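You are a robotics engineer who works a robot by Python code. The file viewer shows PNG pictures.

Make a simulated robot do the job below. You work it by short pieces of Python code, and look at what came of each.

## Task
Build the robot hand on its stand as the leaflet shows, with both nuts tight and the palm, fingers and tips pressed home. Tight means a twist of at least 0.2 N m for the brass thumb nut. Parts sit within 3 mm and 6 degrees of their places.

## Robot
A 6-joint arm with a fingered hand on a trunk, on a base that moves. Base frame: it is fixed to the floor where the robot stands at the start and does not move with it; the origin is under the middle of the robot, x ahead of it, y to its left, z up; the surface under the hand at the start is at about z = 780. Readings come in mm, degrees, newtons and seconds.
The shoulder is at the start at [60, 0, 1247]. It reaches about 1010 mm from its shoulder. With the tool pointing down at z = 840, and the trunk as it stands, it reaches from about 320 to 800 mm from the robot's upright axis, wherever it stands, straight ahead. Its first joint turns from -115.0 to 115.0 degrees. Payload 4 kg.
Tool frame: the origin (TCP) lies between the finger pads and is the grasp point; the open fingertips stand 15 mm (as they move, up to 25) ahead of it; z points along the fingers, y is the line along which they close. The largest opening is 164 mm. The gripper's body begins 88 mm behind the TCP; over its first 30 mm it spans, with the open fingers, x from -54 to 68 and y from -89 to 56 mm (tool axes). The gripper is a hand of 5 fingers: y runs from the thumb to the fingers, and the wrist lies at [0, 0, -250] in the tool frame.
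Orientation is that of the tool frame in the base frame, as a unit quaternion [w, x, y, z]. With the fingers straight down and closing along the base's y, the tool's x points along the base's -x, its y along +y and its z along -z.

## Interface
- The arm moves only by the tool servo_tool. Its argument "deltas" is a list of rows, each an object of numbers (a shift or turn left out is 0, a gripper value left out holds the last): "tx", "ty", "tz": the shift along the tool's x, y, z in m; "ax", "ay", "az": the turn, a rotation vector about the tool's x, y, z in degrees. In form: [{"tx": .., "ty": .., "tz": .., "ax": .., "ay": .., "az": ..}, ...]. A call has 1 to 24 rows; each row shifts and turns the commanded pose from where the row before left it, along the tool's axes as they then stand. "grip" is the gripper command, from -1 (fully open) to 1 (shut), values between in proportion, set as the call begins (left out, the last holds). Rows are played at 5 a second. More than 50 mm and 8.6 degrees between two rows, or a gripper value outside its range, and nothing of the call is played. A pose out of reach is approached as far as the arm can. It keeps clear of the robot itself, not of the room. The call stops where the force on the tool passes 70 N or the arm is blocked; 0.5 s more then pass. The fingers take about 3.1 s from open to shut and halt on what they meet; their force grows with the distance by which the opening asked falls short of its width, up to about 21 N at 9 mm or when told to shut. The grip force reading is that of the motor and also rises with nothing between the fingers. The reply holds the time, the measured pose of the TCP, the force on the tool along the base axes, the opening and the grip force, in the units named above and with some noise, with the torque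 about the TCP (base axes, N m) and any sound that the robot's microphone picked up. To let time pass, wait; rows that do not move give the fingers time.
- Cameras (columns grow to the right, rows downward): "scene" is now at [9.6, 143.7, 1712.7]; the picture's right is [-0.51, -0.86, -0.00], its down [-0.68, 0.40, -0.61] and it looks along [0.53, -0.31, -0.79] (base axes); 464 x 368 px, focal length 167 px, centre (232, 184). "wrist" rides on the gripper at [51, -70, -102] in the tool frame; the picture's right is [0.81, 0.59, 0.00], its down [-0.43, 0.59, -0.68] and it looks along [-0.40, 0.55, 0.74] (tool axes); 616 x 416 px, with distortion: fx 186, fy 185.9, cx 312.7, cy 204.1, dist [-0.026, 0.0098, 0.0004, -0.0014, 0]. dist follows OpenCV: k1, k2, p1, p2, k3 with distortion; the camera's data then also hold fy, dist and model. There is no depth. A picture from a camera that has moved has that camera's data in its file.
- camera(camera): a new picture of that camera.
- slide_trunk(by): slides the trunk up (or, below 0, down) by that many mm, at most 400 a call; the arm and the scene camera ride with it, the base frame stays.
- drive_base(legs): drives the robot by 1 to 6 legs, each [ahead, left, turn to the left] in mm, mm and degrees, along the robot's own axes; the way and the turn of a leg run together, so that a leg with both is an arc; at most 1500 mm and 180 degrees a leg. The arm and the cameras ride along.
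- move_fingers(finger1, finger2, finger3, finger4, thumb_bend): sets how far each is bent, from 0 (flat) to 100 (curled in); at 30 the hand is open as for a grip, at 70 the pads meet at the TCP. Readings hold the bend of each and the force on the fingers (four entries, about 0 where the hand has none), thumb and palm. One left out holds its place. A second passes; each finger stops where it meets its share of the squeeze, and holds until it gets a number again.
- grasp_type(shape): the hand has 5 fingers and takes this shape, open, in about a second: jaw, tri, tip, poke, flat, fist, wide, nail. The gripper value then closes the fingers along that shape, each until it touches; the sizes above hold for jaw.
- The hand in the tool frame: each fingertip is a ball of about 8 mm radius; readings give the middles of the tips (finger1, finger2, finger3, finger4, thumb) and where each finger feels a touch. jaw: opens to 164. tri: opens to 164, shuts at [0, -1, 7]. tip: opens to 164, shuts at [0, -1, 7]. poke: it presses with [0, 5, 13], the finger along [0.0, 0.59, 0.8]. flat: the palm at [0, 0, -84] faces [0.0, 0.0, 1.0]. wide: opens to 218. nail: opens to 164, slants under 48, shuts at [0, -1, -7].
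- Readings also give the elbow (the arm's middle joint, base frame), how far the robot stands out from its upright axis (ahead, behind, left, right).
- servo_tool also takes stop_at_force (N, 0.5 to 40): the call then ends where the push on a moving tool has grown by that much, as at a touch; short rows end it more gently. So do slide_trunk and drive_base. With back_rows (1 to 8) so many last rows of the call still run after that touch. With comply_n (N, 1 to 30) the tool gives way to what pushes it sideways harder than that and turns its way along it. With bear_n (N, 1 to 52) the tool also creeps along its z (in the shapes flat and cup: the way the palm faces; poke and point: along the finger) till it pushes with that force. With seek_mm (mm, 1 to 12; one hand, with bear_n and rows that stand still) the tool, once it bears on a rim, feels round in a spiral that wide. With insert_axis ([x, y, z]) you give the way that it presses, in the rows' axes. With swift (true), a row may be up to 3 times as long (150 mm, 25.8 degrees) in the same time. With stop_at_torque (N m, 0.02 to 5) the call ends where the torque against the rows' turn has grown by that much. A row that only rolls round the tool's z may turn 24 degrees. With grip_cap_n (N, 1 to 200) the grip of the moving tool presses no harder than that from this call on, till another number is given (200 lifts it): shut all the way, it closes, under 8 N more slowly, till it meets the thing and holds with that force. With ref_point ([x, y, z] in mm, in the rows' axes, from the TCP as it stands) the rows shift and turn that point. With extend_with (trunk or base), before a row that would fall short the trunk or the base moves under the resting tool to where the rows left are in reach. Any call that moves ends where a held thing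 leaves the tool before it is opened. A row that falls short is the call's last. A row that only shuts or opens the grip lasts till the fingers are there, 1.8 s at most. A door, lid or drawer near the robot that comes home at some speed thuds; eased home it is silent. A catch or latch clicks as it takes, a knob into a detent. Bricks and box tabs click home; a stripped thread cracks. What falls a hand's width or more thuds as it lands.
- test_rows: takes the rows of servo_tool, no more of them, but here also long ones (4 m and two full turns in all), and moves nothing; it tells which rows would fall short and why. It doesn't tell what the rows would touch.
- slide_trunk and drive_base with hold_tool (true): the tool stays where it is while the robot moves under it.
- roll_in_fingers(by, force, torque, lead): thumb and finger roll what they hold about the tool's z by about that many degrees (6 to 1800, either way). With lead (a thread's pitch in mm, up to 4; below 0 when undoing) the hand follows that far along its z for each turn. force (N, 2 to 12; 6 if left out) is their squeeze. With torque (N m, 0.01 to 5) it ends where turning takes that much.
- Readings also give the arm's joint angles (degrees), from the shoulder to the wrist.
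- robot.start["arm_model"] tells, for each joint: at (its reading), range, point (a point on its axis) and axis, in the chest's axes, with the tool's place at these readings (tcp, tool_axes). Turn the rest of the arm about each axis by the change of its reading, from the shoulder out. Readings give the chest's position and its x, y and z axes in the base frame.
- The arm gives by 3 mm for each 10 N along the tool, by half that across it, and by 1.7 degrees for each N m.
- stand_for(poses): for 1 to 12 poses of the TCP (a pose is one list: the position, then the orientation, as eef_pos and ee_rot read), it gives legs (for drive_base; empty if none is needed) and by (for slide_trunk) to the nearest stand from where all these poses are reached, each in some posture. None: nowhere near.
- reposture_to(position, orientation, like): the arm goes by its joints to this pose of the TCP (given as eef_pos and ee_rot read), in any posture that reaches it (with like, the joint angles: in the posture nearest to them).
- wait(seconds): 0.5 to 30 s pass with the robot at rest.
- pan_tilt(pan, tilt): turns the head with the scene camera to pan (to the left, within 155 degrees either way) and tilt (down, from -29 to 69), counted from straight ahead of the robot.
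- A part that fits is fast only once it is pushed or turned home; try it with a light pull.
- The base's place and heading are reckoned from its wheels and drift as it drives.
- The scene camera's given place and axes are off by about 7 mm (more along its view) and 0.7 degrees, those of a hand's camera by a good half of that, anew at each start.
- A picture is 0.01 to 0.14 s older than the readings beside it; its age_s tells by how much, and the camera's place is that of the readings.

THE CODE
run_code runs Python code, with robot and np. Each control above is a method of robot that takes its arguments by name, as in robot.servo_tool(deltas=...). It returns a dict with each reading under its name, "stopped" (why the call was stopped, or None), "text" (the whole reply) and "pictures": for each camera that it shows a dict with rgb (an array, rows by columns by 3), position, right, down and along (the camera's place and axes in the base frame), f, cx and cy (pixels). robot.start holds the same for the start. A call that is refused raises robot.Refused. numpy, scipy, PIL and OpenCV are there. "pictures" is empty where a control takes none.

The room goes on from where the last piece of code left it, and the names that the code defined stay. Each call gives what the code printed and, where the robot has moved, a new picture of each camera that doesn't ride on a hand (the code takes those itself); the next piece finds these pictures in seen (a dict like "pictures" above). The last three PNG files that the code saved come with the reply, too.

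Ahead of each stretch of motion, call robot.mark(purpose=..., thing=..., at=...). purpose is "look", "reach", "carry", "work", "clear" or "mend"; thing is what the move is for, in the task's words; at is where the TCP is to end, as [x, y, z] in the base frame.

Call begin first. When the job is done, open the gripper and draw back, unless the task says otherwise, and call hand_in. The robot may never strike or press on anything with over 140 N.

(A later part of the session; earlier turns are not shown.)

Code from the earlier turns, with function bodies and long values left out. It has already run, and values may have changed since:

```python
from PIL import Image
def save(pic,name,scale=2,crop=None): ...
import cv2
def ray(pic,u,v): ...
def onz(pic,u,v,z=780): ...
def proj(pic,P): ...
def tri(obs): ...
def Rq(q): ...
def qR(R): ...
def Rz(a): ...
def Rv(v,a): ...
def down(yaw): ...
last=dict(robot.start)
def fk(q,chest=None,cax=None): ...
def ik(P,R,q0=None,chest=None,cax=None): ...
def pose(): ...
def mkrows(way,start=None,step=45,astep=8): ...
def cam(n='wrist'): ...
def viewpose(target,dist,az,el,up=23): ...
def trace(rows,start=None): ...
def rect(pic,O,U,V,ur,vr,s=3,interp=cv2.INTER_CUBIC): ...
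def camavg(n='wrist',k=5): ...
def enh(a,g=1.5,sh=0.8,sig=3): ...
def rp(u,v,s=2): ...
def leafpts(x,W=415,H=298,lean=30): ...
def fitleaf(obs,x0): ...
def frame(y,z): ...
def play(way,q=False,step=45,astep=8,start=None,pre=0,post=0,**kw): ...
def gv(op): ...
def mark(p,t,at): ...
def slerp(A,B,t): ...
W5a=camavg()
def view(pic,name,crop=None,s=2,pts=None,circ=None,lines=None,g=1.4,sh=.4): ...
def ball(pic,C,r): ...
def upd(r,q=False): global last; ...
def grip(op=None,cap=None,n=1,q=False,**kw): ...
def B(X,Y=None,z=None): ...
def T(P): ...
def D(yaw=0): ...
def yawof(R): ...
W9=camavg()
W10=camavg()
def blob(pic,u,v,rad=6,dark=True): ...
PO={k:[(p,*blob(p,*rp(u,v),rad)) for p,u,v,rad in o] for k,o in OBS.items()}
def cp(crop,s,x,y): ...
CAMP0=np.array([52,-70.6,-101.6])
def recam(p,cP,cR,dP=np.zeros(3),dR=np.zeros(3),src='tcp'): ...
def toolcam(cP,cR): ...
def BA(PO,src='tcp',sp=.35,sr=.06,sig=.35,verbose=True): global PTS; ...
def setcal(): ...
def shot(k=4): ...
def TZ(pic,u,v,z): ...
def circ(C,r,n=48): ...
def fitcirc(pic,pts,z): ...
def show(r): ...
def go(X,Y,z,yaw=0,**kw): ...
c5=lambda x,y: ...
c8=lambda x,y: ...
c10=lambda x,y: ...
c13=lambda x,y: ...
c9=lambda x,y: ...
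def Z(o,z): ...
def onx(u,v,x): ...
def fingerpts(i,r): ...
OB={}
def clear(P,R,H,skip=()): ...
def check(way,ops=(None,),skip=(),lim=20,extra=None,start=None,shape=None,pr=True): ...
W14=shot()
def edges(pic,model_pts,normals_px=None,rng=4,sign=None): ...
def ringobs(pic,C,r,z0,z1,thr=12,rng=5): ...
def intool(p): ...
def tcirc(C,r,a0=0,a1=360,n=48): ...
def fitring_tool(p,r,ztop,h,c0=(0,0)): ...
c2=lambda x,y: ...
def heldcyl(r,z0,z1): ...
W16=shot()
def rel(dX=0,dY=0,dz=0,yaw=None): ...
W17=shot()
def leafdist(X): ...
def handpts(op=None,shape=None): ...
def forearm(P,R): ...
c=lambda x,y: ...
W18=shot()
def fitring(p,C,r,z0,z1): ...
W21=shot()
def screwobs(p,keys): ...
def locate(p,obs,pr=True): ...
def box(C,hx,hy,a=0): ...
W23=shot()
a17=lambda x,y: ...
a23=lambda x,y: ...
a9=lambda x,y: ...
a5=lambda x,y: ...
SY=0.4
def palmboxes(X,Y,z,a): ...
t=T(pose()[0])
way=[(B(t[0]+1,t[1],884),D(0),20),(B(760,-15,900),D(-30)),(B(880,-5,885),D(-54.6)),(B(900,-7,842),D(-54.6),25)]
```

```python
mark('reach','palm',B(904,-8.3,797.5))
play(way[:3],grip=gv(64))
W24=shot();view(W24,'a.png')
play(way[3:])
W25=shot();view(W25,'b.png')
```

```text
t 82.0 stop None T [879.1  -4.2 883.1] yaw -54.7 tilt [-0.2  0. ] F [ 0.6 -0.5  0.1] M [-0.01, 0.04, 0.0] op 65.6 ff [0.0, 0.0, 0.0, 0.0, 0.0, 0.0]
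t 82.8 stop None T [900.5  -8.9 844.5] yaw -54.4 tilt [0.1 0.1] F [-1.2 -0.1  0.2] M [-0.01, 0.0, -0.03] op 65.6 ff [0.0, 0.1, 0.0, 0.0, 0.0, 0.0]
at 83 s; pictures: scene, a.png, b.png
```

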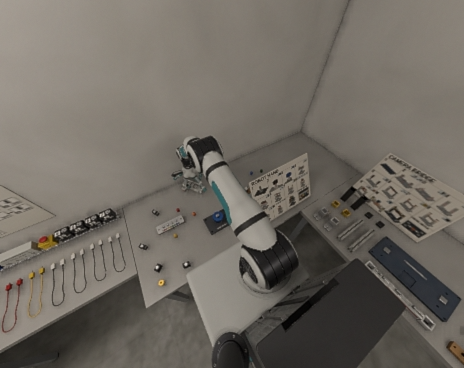

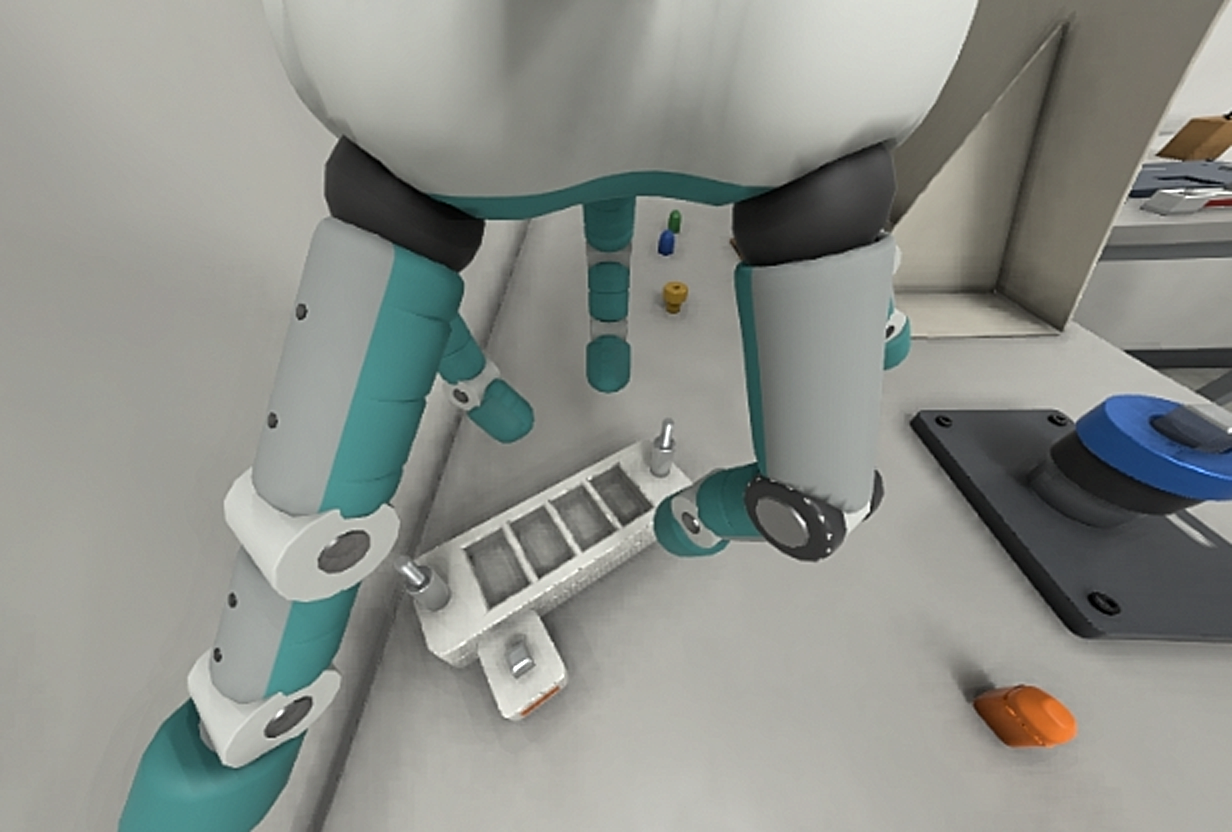

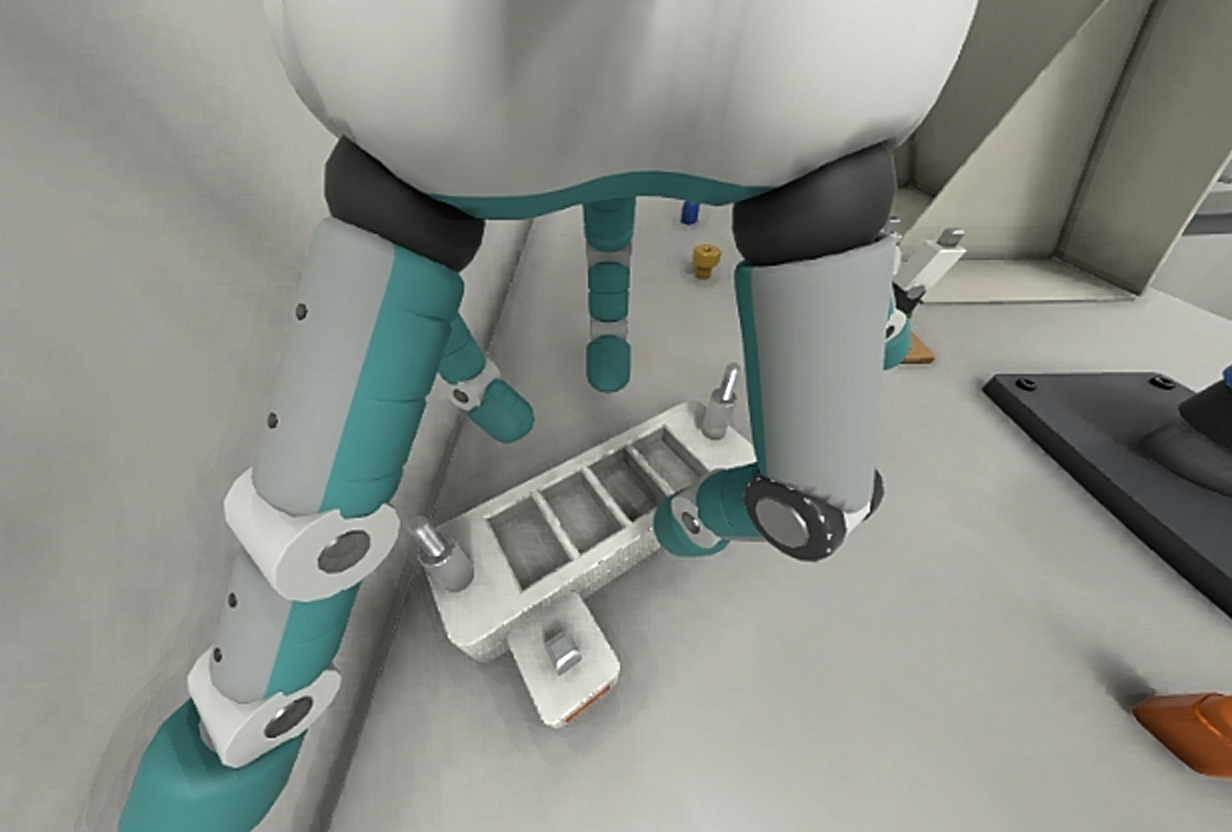

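```python
for p,keys in ((W24,('sBR','sFR','sBL')),(W25,('sBR','sFR'))):
    for k,uv in screwobs(p,keys).items(): PO[k].append((p,*uv))
PO['nut2']+=[(W24,*rp(677,287)),(W25,*rp(708,249))]
PO['studL2']=[(W14,*cp((630,220),6,174,62)),(W18,*rp(233,375)),(W24,*rp(403,563)),(W25,*rp(420,524))]
PO['studR2']=[(W14,*cp((630,220),6,1022,143)),(W24,*rp(668,424)),(W25,*rp(733,368))]
CP,CR,s_,pics_=BA(PO,sp=.7,sr=.08);setcal()
def top(p,C,z,a=0,half=(50,90),s=8,name='a.png',g=1.3,grid=10,lines=None):
    """top-down picture of plane z; local x (back) is up, local y (left) is left"""
    Ra=Rz(a);O=B(C[0],C[1],z);im=rect(p,O,B(Ra@[0,-1,0]),B(Ra@[1,0,0]),(-half[1],half[1]),(-half[0],half[0]),s);im=enh(im,g,.5,s*.6)
    if grid:
        for x in np.arange(-(half[0]//grid)*grid,half[0]+1,grid):
            for y in np.arange(-(half[1]//grid)*grid,half[1]+1,grid):
                cv2.drawMarker(im,(int((half[1]-y)*s),int((half[0]-x)*s)),(255,0,255) if (x or y) else (255,0,0),cv2.MARKER_CROSS,5 if (x or y) else 15,1)
    for L in (lines or []):
        L=np.array(L);cv2.polylines(im,[np.round(np.stack([(half[1]-L[:,1])*s,(half[0]-L[:,0])*s],1)*16).astype(np.int32)],False,(0,255,0),1,cv2.LINE_AA,4)
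    if name: Image.fromarray(im).save(name)
    return im
pc=(PTS['studL2']+PTS['studR2'])/2;d=PTS['studL2']-PTS['studR2'];pa=np.degrees(np.arctan2(d[1],d[0]))-90;print(pc,pa,np.linalg.norm(d))
top(W25,pc,805,pa,(60,90),8,'a.png');top(W24,pc,805,pa,(60,90),8,'b.png');None
```

```text
tcp cost 40.1 n 142 dP [2.01, -4.09, -2.94] [0.57, 0.71, 0.85] dR [-0.13, 0.35, -0.19] [0.1, 0.07, 0.07]
{'sBR': [633.7, -92.9, 791.7], 'sFR': [549.9, -93.5, 791.4], 'sBL': [633.1, 31.3, 792.0], 'sFL': [549.1, 30.6, 792.3], 'rack': [682.0, -140.5, 786.1], 'nut2': [807.0, -268.4, 804.9], 'studR': [832.2, -105.9, 848.0], 'TR': [564.8, -688.2, 1043.9], 'TL': [589.7, -270.7, 1045.0], 'blueR': [789.3, -338.7, 794.6], 'blackC': [908.7, 134.5, 798.5], 'pBL': [597.8, -21.9, 860.3], 'pFR': [583.5, -39.3, 861.4], 'pFL': [584.5, -22.4, 860.1], 'studL2': [957.0, 31.9, 848.7], 'studR2': [847.3, -40.4, 848.3]}
[902.2  -4.2 848.5] -56.646894732499064 131.37143079044276
at 83 s; pictures: a.png, b.png
```

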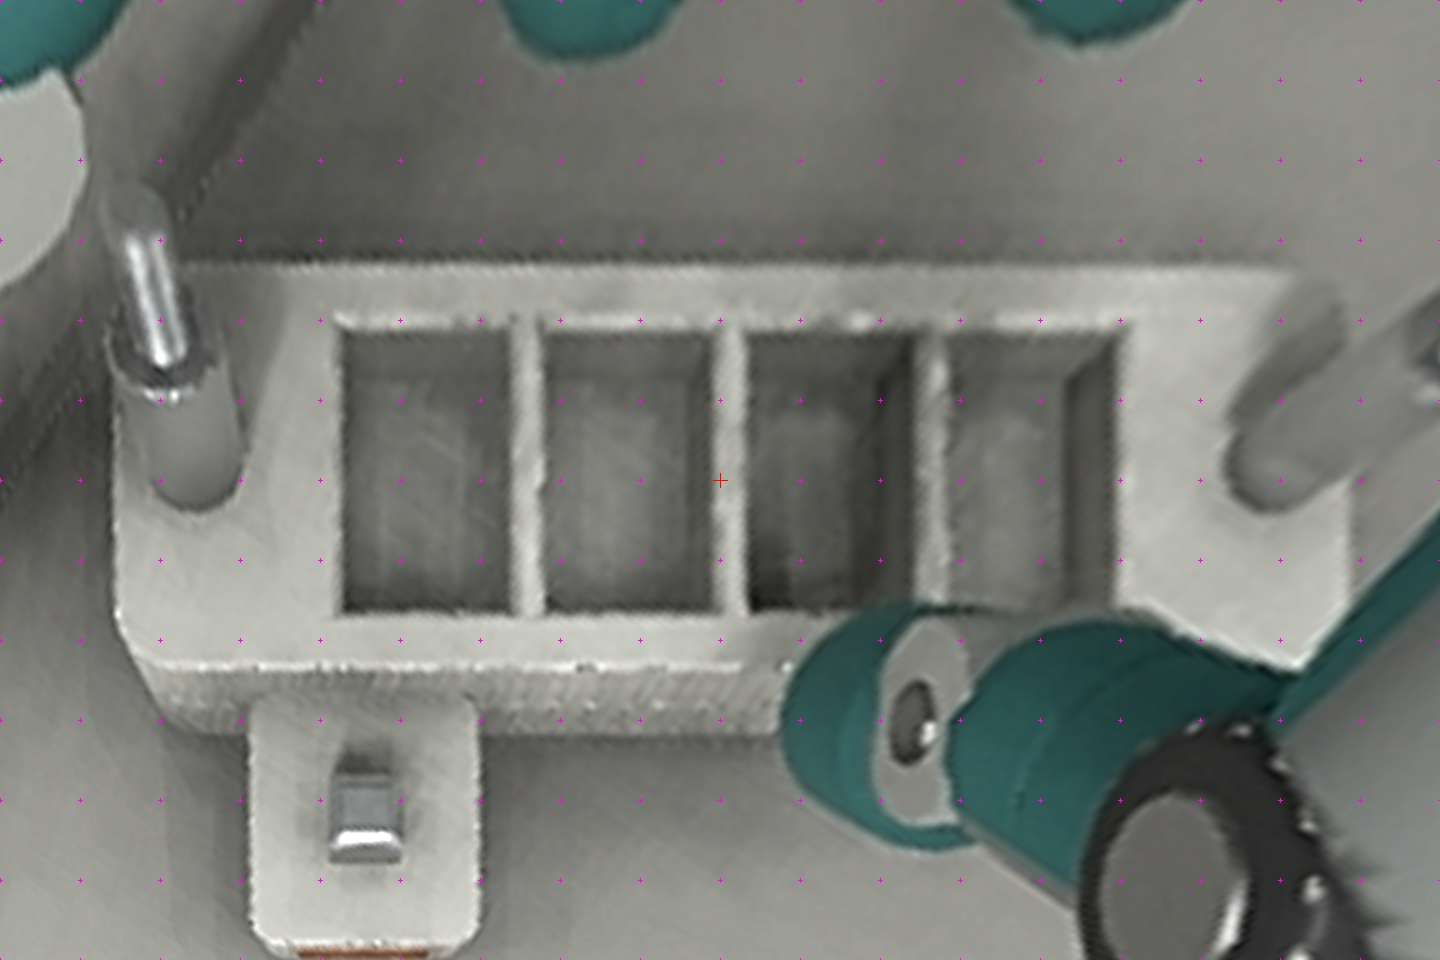

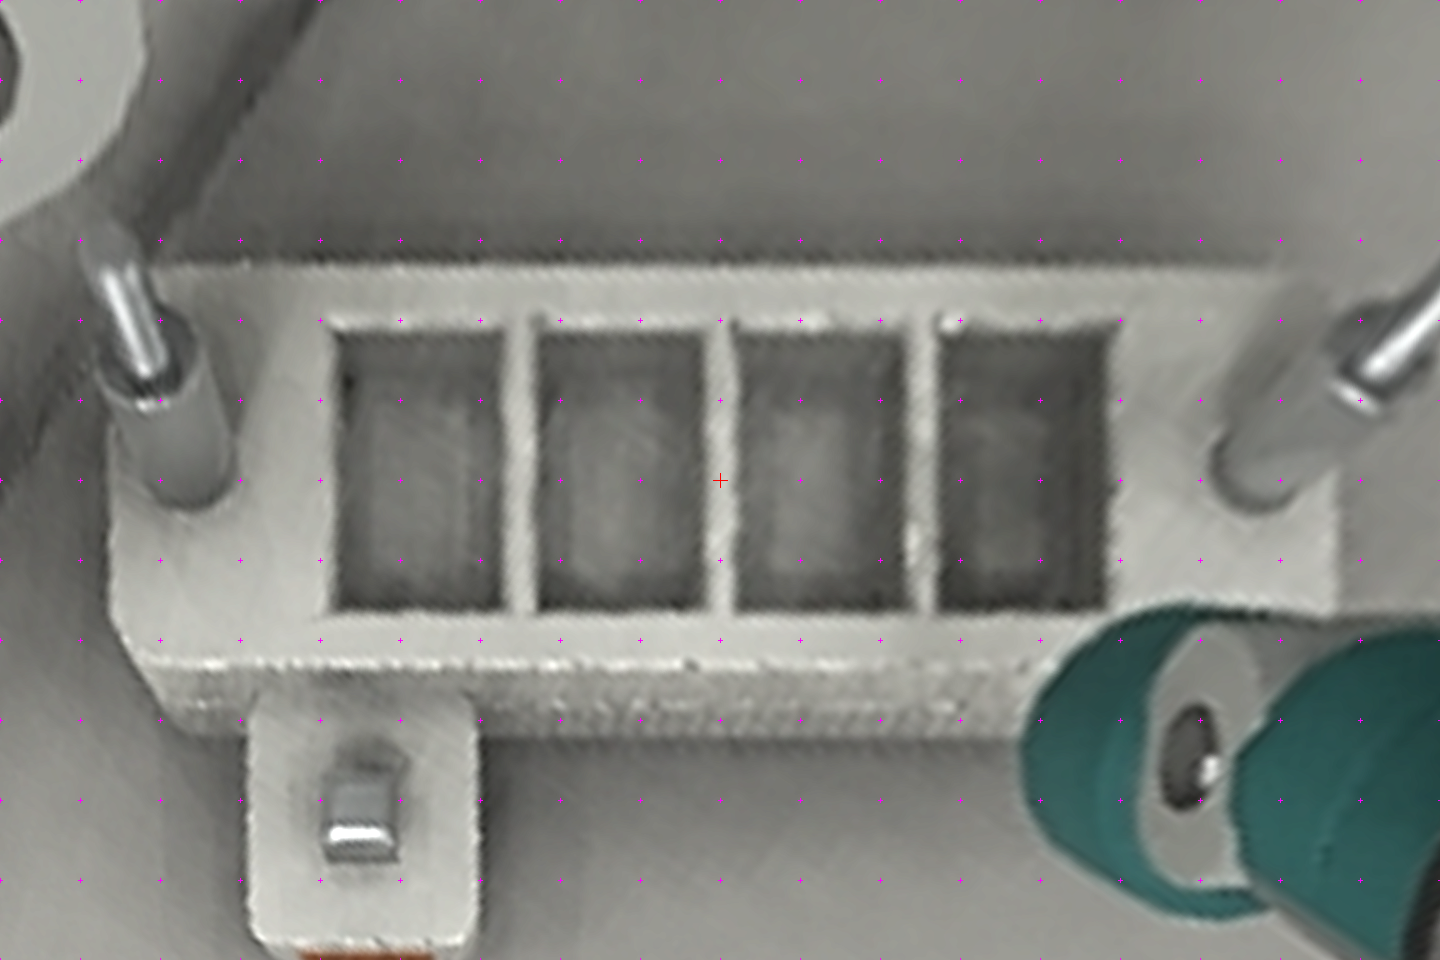

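```python
POST=np.array([*((PTS['pBL']+PTS['pFR'])/2)[:2],861.5]);print(POST)
g=pc+Rz(pa)@[1.1+3,-.9,0]
palmboxes(*(pc+Rz(pa)@[1.1,-.9,0])[:2],782,pa);OB['palm']=(*OB['palm'][:4],25,74,pa)
way=[(B(g[0],g[1],822),D(pa),12),(B(g[0],g[1],799.5),D(pa),8)]
check(way,ops=(72,),lim=15)
play(way,grip=gv(72),stop_at_force=3)
grip(cap=200)
W26=shot();view(W26,'a.png')
```

```text
[590.7 -30.6 861.5]
clearance {'palm': (-0.4, 'f4'), 'studL': (1.4, 'f1'), 'studR': (1.4, 'f4'), 'wall': (3.3, 'f1'), 'tblock': (10.5, 'f1')}
t 85.1 stop None T [904.3  -7.  799.5] yaw -56.5 tilt [-0.1  0.2] F [0.1 0.5 0.2] M [-0.01, 0.02, -0.03] op 72.7 ff [0.0, 0.0, 0.0, 0.1, 0.1, 0.0]
t 87.5 stop None T [904.7  -7.1 799.3] yaw -56.5 tilt [-0.1  0.2] F [-0.  -0.1  0.1] M [-0.01, -0.03, 0.0] op 53.1 ff [0.0, 10.3, 10.3, 0.0, 20.8, 0.0]
   tips [[17.1, 25.4, 5.0], [-16.9, 25.5, 5.7], [-0.2, -34.2, 5.8]] touch [None, [16.8, 20.2, 5.5], [-17.2, 20.5, 5.1], None, [0.0, -30.9, 5.5]]
at 88 s; pictures: scene, a.png
```

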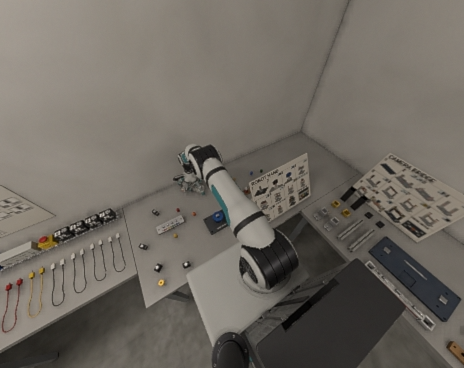

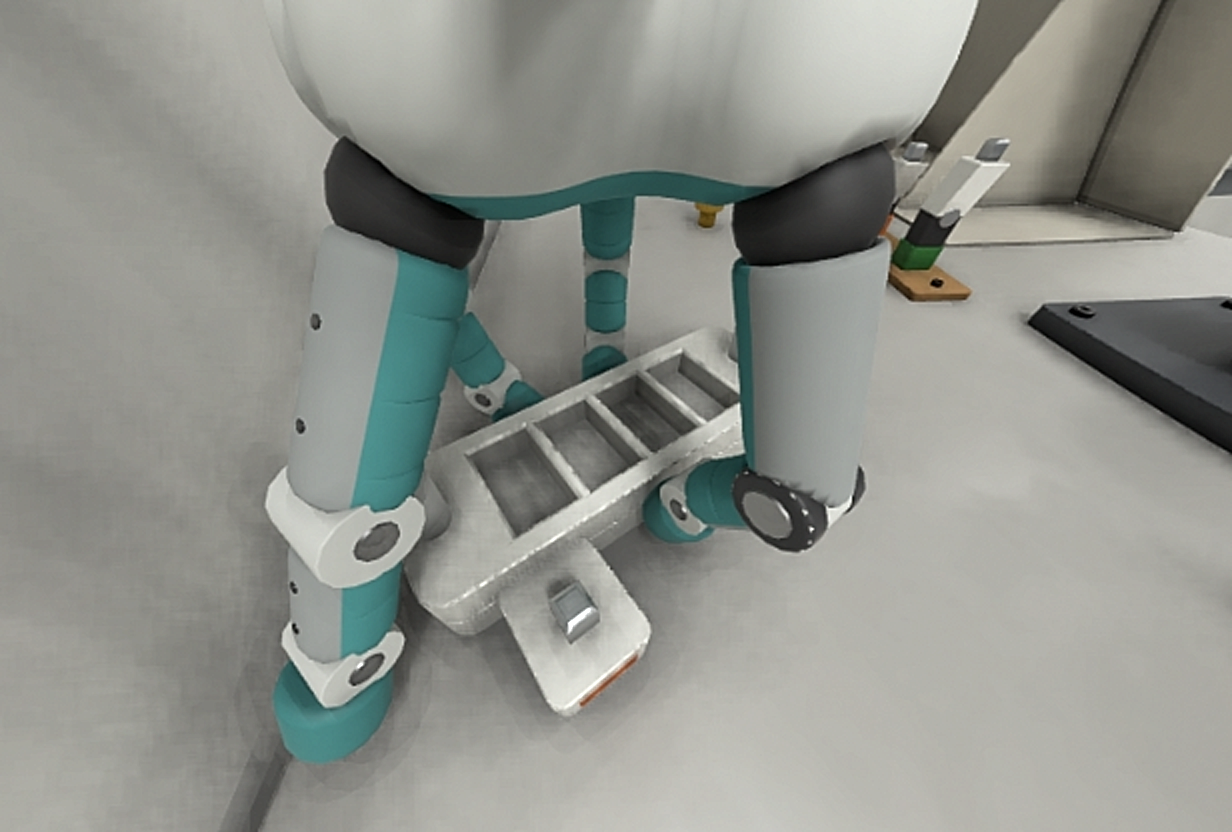

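```python
for k in ('palm','studL','studR','tblock'): del OB[k]
HPALM=np.array([[x,y-5,z,4,7] for x in np.linspace(-73,73,12) for y in(-22,22) for z in(-3,14)]+[[x,-60,14,4,7] for x in(33,57)])
t=T(pose()[0])
way=[(B(t[0]-6,t[1],820),D(pa),10),(B(850,-8,880),D(pa+6),35),(B(680,-28,895),D(-10)),(B(POST[0]+5,POST[1],886),D(SY),30)]
check(way,extra=HPALM,lim=25)
mark('carry','palm',B(POST[0]+5,POST[1],865))
play(way)
W27=shot();view(W27,'a.png')
def topT(p,z,c=(0,0),half=(60,90),s=8,name='a.png',g=1.3,grid=10,lines=None):
    q=intool(p);im=rect(q,np.array([c[0],c[1],z],float),np.array([-1.,0,0]),np.array([0,1.,0]),(-half[1],half[1]),(-half[0],half[0]),s);im=enh(im,g,.5,s*.6)
    if grid:
        for x in np.arange(-(half[0]//grid)*grid,half[0]+1,grid):
            for y in np.arange(-(half[1]//grid)*grid,half[1]+1,grid):
                cv2.drawMarker(im,(int((half[1]-y)*s),int((half[0]-x)*s)),(255,0,255) if (x or y) else (255,0,0),cv2.MARKER_CROSS,5 if (x or y) else 15,1)
    if name: Image.fromarray(im).save(name)
    return im
topT(W27,-6.7,(0,-5),name='b.png');print(last['fingertips'],last['touch'])
```

```text
clearance {'wall': (4.0, 'f1'), 'post': (9.8, 'held'), 'boss': (21.0, 'held')}
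t 91.6 stop None T [594.5 -29.5 884.9] yaw 0.3 tilt [ 0.4 -0.1] F [ 0.2 -0.8 -1.2] M [-0.01, -0.05, -0.02] op 52.6 ff [0.1, 11.9, 11.9, 0.1, 24.0, 0.0]
[[88.7, -29.2, 4.7], [18.1, 23.9, 6.2], [-18.1, 24.5, 6.1], [-93.3, -30.8, 4.0], [-0.2, -35.0, 6.2]] [None, [17.9, 18.9, 6.4], [-18.5, 18.4, 5.6], None, [0.2, -31.9, 6.1]]
at 92 s; pictures: scene, a.png, b.png
```

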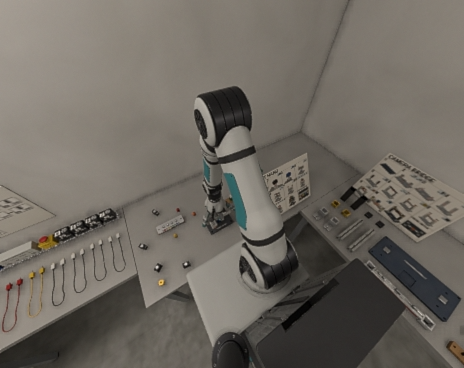

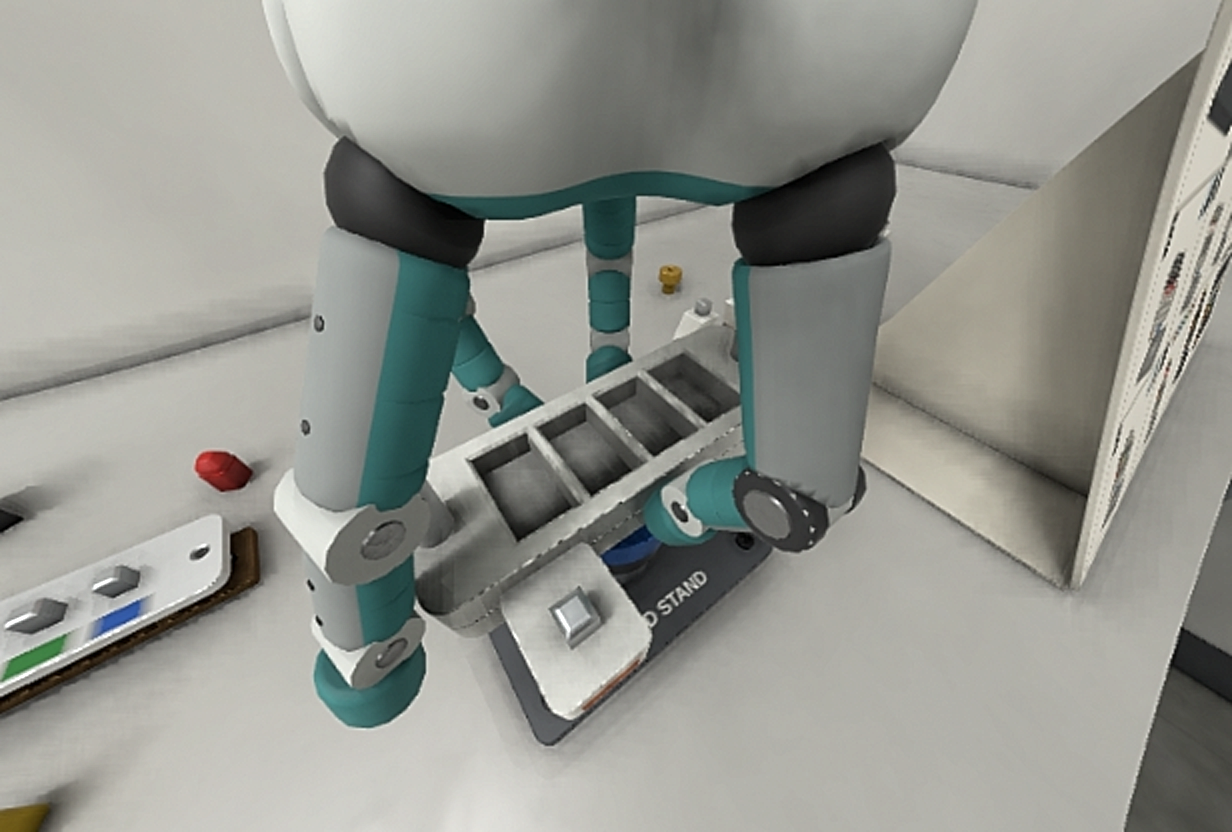

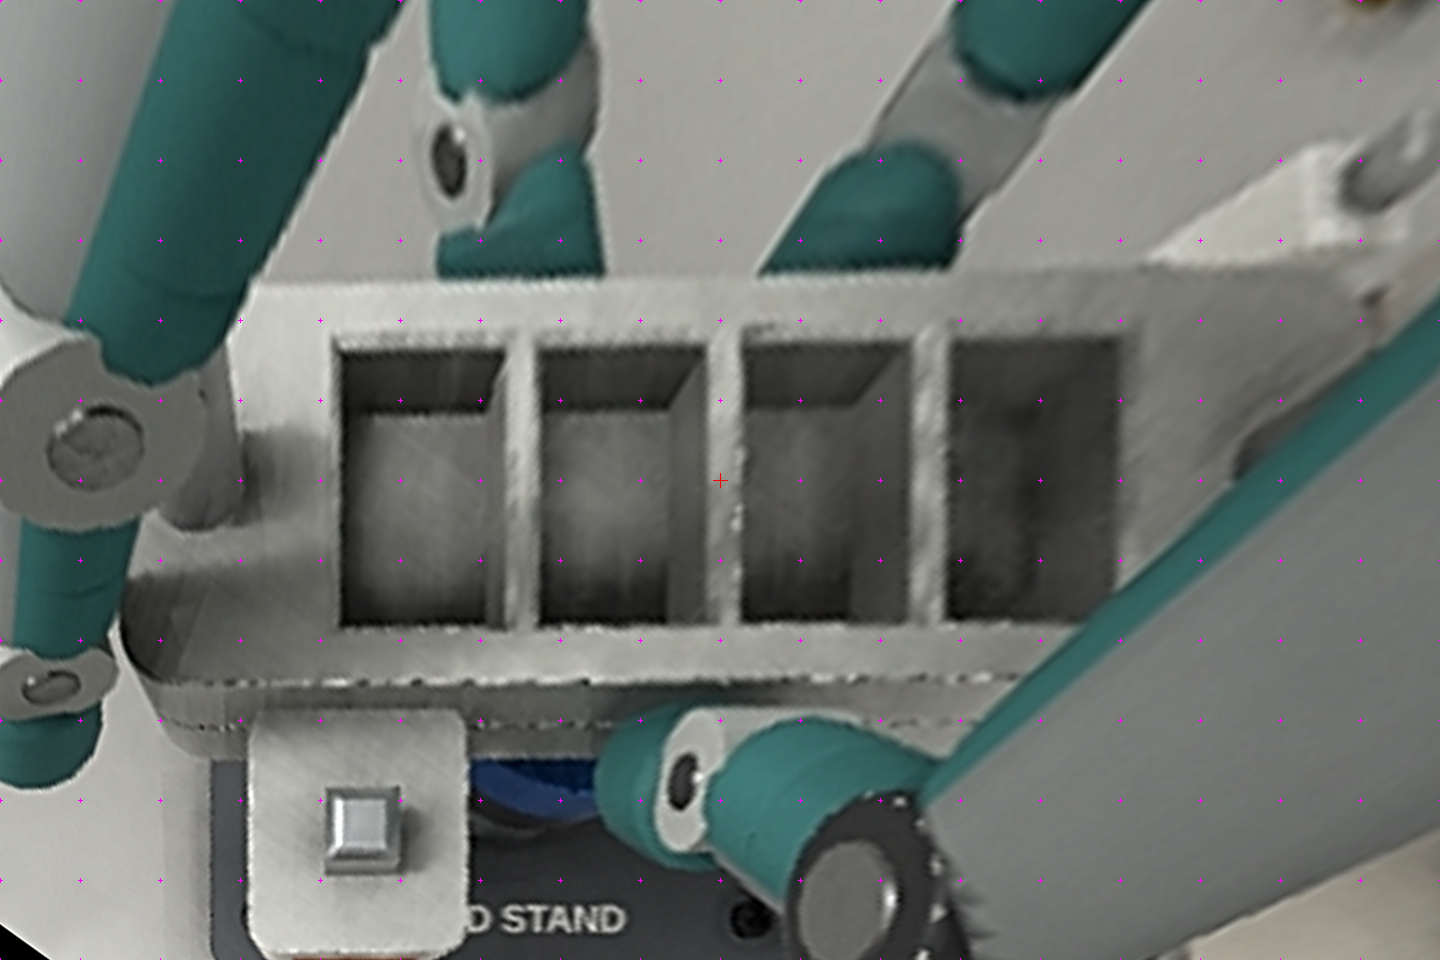

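```python
PO['holeR']=[(p,*blob(p,*rp(u,v),r)) for p,u,v,r in((W16,199,557,7),(W21,189,556,7),(W17,77,495,10),(W27,199,551,7))]
PO['sFR'].append((W27,*blob(W27,*rp(744,541),6)));PO['nut2'].append((W27,*rp(671,270)))
PO['LBL']=[(W9,*rp(955,598)),(W10,*rp(1157,625)),(W16,*rp(1070,580)),(W21,*rp(1068,582)),(W27,*rp(1079,587))]
_,_,s_,pics_=BA(PO,sp=.7,sr=.08)
i=[k for k,p in enumerate(pics_) if p is W27][0];d=s_.x[6+6*i:12+6*i];print(T(W27['tcp'][0]+d[:3]),T(d[3:]).round(2).tolist())
C=np.stack(W27['raw'][1:],1);print('cam-based',T(W27['raw'][0]-W27['tcp'][1]@CAMP0))
def cropview(ps,crop,s,name): Image.fromarray(np.hstack([view(p,None,crop,s) for p in ps])).save(name)
cropview([W21,W27],(1020,530,1120,620),8,'a.png')
```

```text
tcp cost 51.5 n 158 dP [2.04, -4.13, -2.97] [0.57, 0.7, 0.85] dR [-0.14, 0.35, -0.18] [0.1, 0.07, 0.07]
{'sBR': [633.8, -92.9, 791.7], 'sFR': [550.0, -93.5, 791.4], 'sBL': [633.2, 31.3, 792.0], 'sFL': [549.1, 30.6, 792.8], 'rack': [682.1, -140.5, 786.1], 'nut2': [807.0, -268.4, 804.9], 'studR': [832.2, -105.6, 848.1], 'TR': [564.8, -688.2, 1044.0], 'TL': [589.7, -270.7, 1045.1], 'blueR': [789.3, -338.6, 794.6], 'blackC': [908.7, 134.5, 798.5], 'pBL': [597.9, -21.8, 860.4], 'pFR': [583.6, -39.2, 861.4], 'pFL': [584.6, -22.4, 860.2], 'studL2': [957.0, 31.9, 848.7], 'studR2': [847.3, -40.3, 848.3], 'holeR': [707.9, 153.2, 803.2], 'LBL': [428.6, -223.2, 782.6]}
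[593.5 -29.4 885.3] [-0.01, -0.01, -0.01]
cam-based [593.1 -29.9 885.3]
at 92 s; pictures: a.png
```

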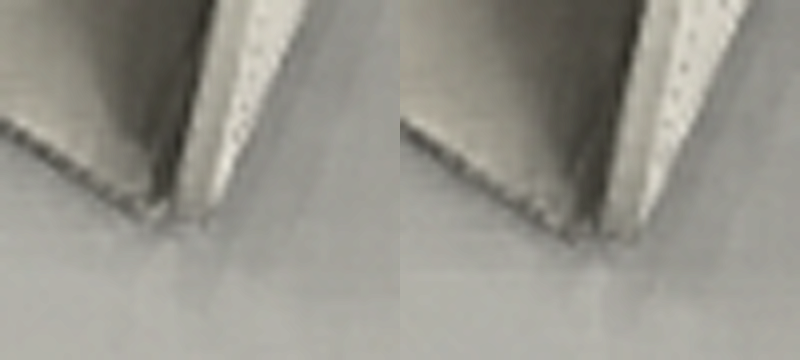

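```python
play([(*rel(3.7,-1.3,-4,-.4),3),(*rel(3.7,-1.3,-24,-.4),2.5)],stop_at_force=8)
W28=shot();view(W28,'a.png',(380,280,820,760),4)
```

```text
t 94.0 stop stopped in row 9: the force on the tool changed by as much as was asked; the commanded pose now lies on the row's line, as far along as the tool got T [596.4 -29.4 868.9] yaw -0.3 tilt [-0.4  0.1] F [-2.1  0.9  1.7] M [0.03, 0.03, 0.0] op 52.9 ff [0.0, 11.4, 11.1, 0.1, 24.9, 0.0]
at 94 s; pictures: scene, a.png
```

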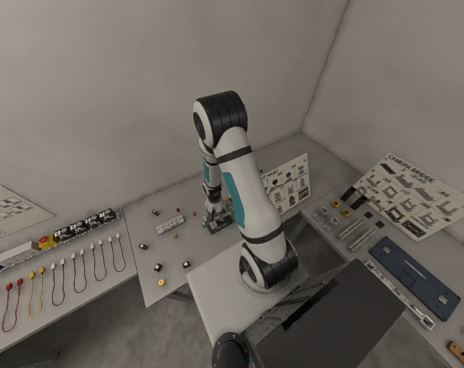

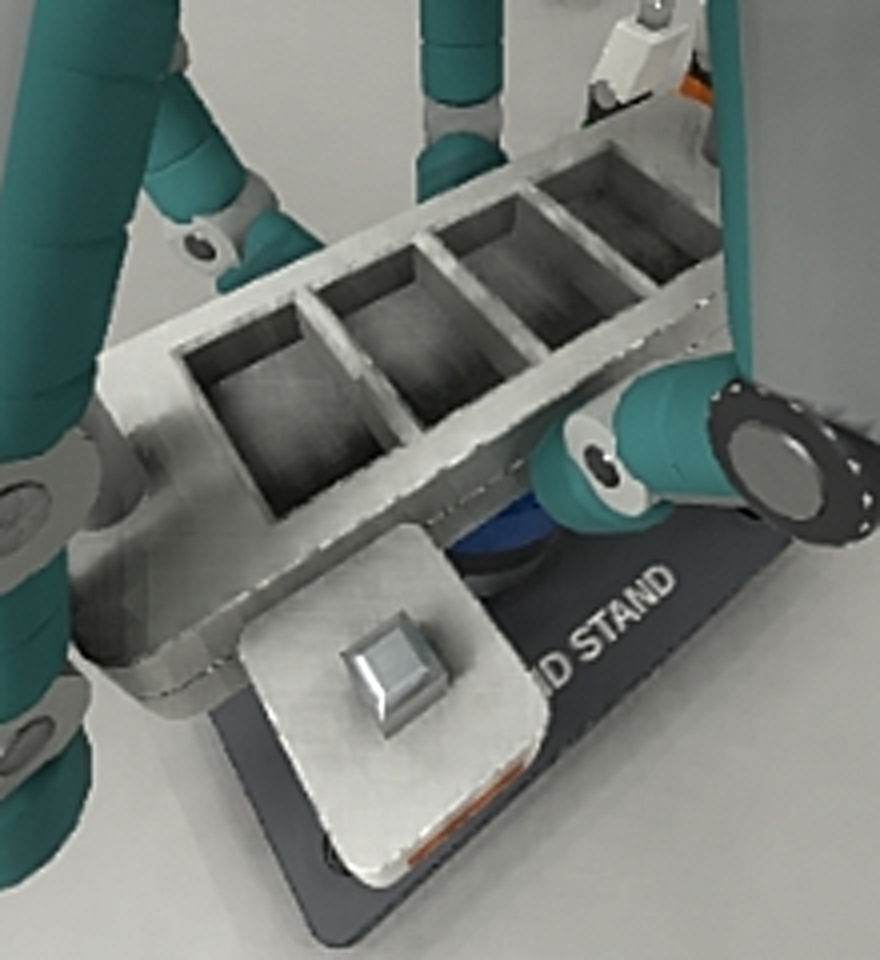

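```python
mark('work','palm',B(596,-30,864))
r=upd(robot.servo_tool(deltas=[{'tx':0.}]*8,bear_n=22));print(r['text'])
```

```text
t 95.8 stop None T [596.2 -30.9 866.3] yaw -0.5 tilt [-0.4  0.2] F [-3.   0.6 16.4] M [0.03, 0.22, -0.02] op 53.8 ff [0.0, 10.2, 9.5, 0.1, 22.9, 0.0]
time: 95.8
eef_pos: [527.3, -280.0, 866.3]
ee_rot: [-0.004, 0.846, 0.534, -0.001]
ft_force: [-2.7, 1.6, 19.0]
mean force: [-2.42, 1.83, 16.38]
torque: [0.12, 0.19, -0.02]
opening: 53.8
gripper_force: 20.7
shape: tip
bend: [27.0, 60.0, 60.0, 23.0, 56.0]
finger forces: [0.0, 10.2, 9.5, 0.1, 22.9, 0.0]
fingertips: [[88.7, -29.2, 4.7], [16.2, 25.7, 5.0], [-16.5, 24.7, 4.4], [-93.3, -30.8, 4.0], [0.9, -34.7, 6.1]]
touch: [-, [15.8, 18.9, 4.6], [-16.0, 19.2, 4.4], -, [0.5, -30.9, 5.6]]
joint angles: [1.9, 37.6, 0.0, 129.6, 0.4, 13.2, -1.8]
elbow: [418.2, -221.0, 1503.6]
joints allow a turn about the tool's z of: [170.0, -170.0]
trunk travel left (down, up): [-775.0, 215.0]
robot x, y, heading: [140.6, -86.2, -24.8]
stands out: [496.0, 352.0, 319.0, 308.0]
chest position: [142.9, -86.6, 1246.7]
chest axes: [[0.9067, -0.4218, 0.0], [0.4218, 0.9067, -0.0009], [0.0004, 0.0008, 1.0]]
head pan, tilt: [-30.7, 52.3]
at 96 s; pictures: scene
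```

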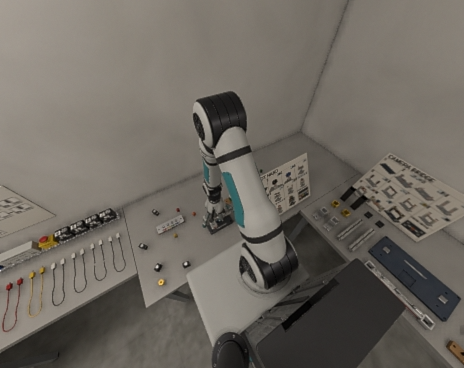

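```python
W29=shot();view(W29,'a.png',(400,440,760,720),6,g=1.8)
def side(p,O,U,half_u,zr,s=8,name='a.png',g=1.6,V=(0,0,1)):
    im=enh(rect(p,np.array(O,float),np.array(U,float),np.array(V,float),(-half_u,half_u),zr,s),g,.5,s*.6)
    for z in np.arange(np.ceil(zr[0]/5)*5,zr[1],5):
        for u in np.arange(-(half_u//10)*10,half_u,10): cv2.drawMarker(im,(int((u+half_u)*s),int((zr[1]-z)*s)),(255,0,255) if z%10 else (255,0,0),cv2.MARKER_CROSS,5,1)
    if name: Image.fromarray(im).save(name)
    return im
a=side(intool(W27),(20,-31.2,0),(-1,0,0),70,(-30,20),8,None,V=(0,0,-1));b=side(intool(W29),(20,-31.2,0),(-1,0,0),70,(-30,20),8,None,V=(0,0,-1))
Image.fromarray(np.vstack([a,b])).save('b.png')
q=locate(W23,screwobs(W23,('sBL','sFL','rack')))
for z in (846,847,848,849,850): print(z,fitcirc(q,[cp((520,350),10,*p) for p in ((60,430),(140,255),(300,165),(600,165),(760,260),(835,440),(760,610),(450,727),(200,660))],z))
```

```text
fit T [591.05, -29.98, 848.9] shift [-0.2  0.3 -0.1] rot [0.03, 0.0, 0.01] res [-0.   0.2 -0.  -0.1  0.1 -0.1]
846 (array([593.9, -33.4,  30.1]), np.float64(0.53))
847 (array([593.1, -32.9,  29.8]), np.float64(0.53))
848 (array([592.4, -32.3,  29.5]), np.float64(0.52))
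849 (array([591.7, -31.7,  29.2]), np.float64(0.52))
850 (array([590.9, -31.2,  29. ]), np.float64(0.51))
at 96 s; pictures: a.png, b.png
```

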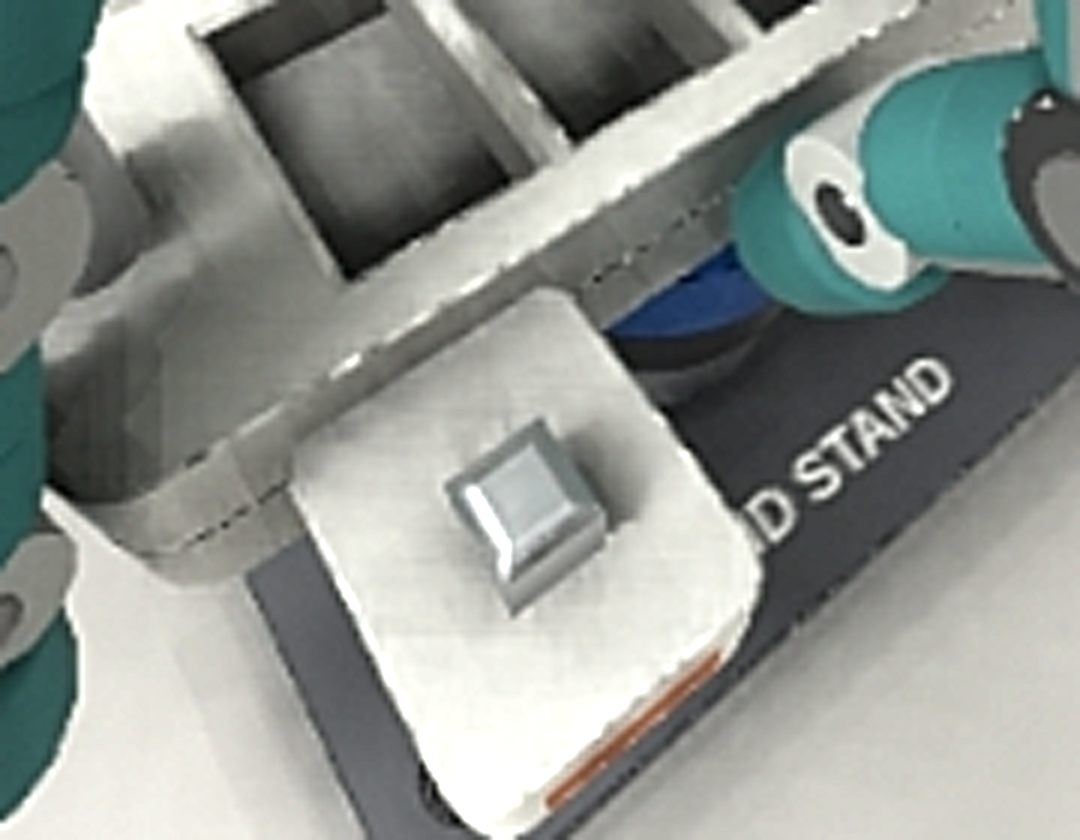

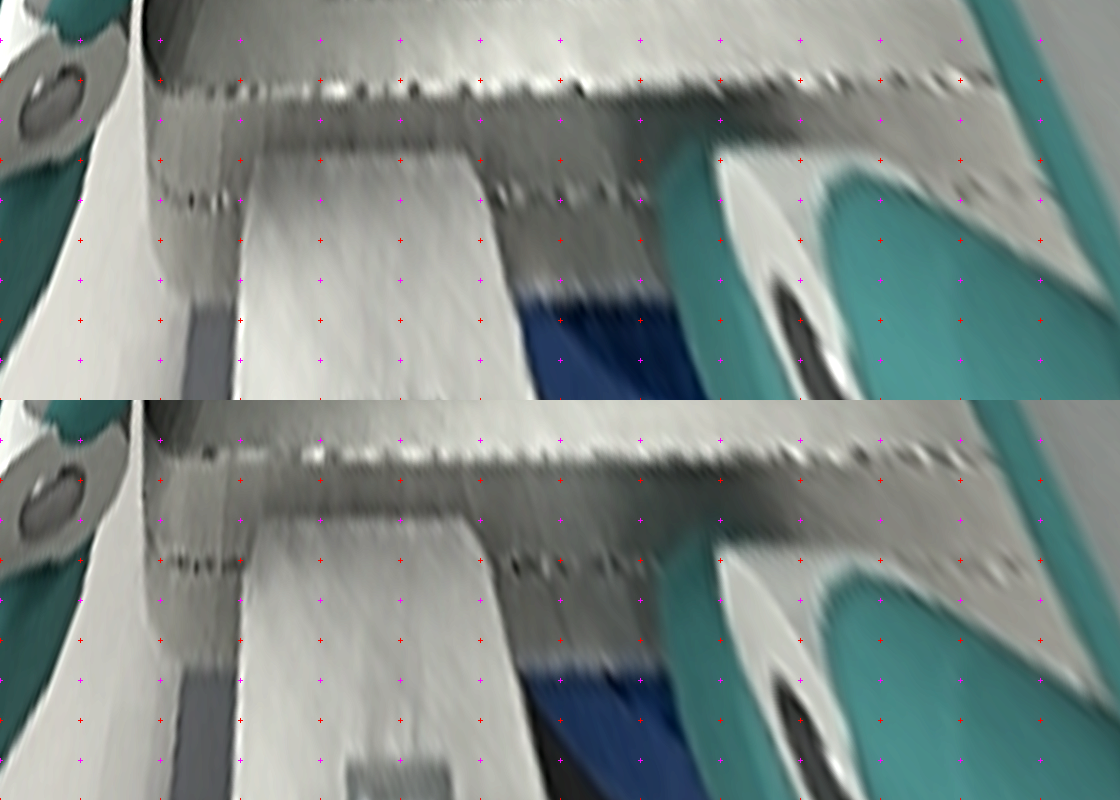

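```python
r=upd(robot.servo_tool(deltas=[{'tx':0.}]*8,bear_n=32));print(r['fingertips'],r['ft_force'])
W30=shot()
a=side(intool(W29),(20,-31.2,0),(-1,0,0),70,(-30,20),8,None,V=(0,0,-1));b=side(intool(W30),(20,-31.2,0),(-1,0,0),70,(-30,20),8,None,V=(0,0,-1))
Image.fromarray(np.vstack([a,b])).save('b.png');cropview([W28,W29,W30],(580,500,700,620),8,'a.png')
```

```text
t 97.6 stop None T [596.8 -29.5 862.7] yaw -0.5 tilt [-0.5  0.2] F [-4.7  0.8 26.6] M [0.03, 0.31, -0.05] op 54.5 ff [0.6, 10.7, 10.5, 0.0, 25.8, 0.0]
[[88.7, -29.2, 4.7], [14.5, 24.5, 4.1], [-14.0, 25.2, 5.8], [-93.3, -30.8, 4.0], [-0.3, -35.4, 4.3]] [-3.2, 3.7, 28.7]
at 98 s; pictures: scene, b.png, a.png
```

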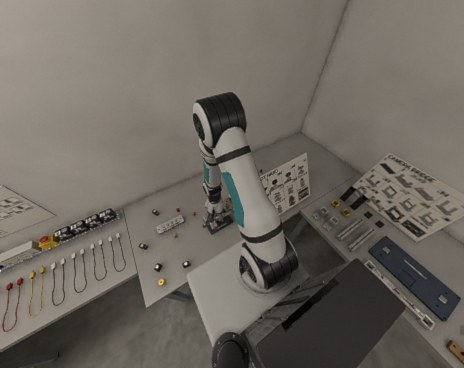

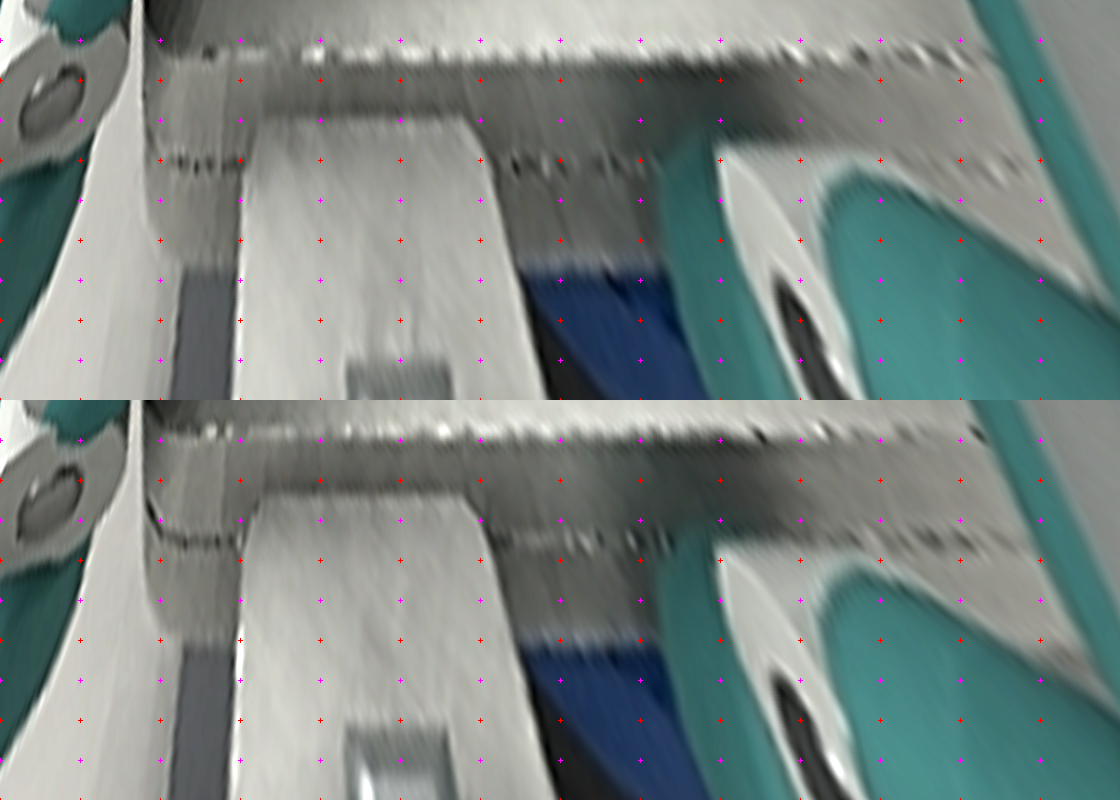

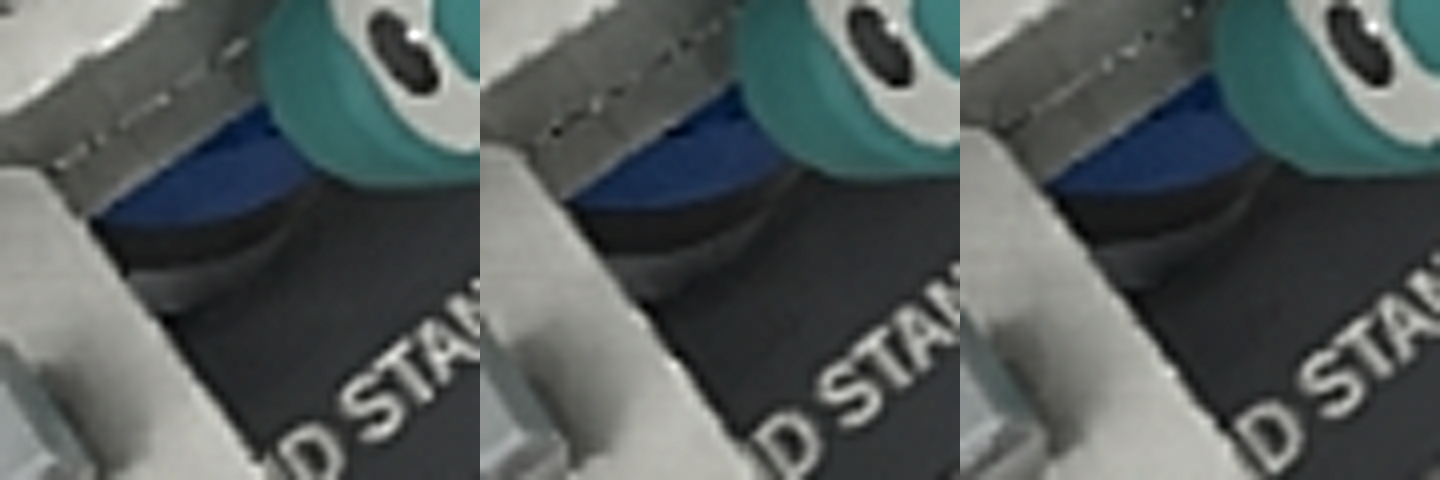

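```python
print(list(last.keys()))
STD=set(robot.start.keys())|{'mean force','touch','joints allow a turn about the tool\'s z of','text','pictures'}
def show(r):
    P,R=pose();tl=np.degrees(T(R[:,2])[:2])
    print('t',r['time'],'stop',(r['stopped'] or '')[:70],'T',T(P),'yaw %.1f tilt'%yawof(R),tl,'F',T(r['ft_force']),'M',np.round(T(r['torque']),2).tolist(),'op',r['opening'],'ff',r['finger forces'])
    extra=[l for l in r['text'].split('\n') if l.split(':')[0] not in STD and not l.startswith('stopped')]
    if extra: print('  >>',extra)
def tz(d,n=1,**kw): return upd(robot.servo_tool(deltas=[{'tz':d/1000/n}]*n,**kw))
tz(-9,3)
```

```text
['stopped', 'text', 'time', 'eef_pos', 'ee_rot', 'ft_force', 'torque', 'opening', 'gripper_force', 'shape', 'bend', 'finger forces', 'fingertips', 'joint angles', 'elbow', 'trunk travel left (down, up)', 'robot x, y, heading', 'stands out', 'chest position', 'chest axes', 'head pan, tilt', 'pictures', 'arm_model', "joints allow a turn about the tool's z of", 'out of reach, approached as far as the arm can', 'mean force', 'stopped in row 14', 'stopped in row 4', 'the tool went since the first touch', 'stopped in row 2', 'heard', 'stopped in row 9', 'touch']
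t 98.4 stop  T [597.3 -31.6 865.4] yaw -0.5 tilt [-0.5  0.2] F [-4.3  1.5  7.9] M [0.0, 0.17, 0.0] op 53.9 ff [0.2, 9.2, 9.1, 0.0, 22.5, 0.0]
at 98 s; pictures: scene
```

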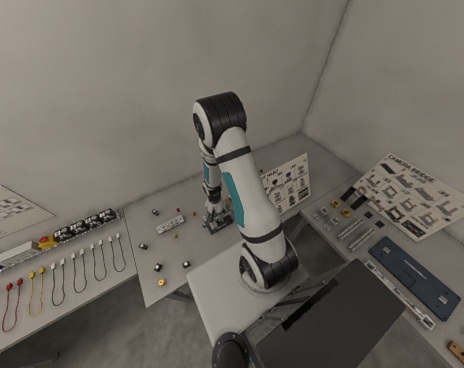

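```python
print(last['heard'])
tz(-6,3)
W31=shot();cropview([W30,W31],(580,500,700,620),8,'a.png')
```

```text
snap
t 99.3 stop  T [596.8 -31.  866.7] yaw -0.5 tilt [-0.6  0.1] F [-4.7  0.6 -5.4] M [0.01, 0.05, 0.0] op 52.0 ff [0.1, 8.1, 8.2, 0.1, 19.8, 0.0]
at 99 s; pictures: scene, a.png
```

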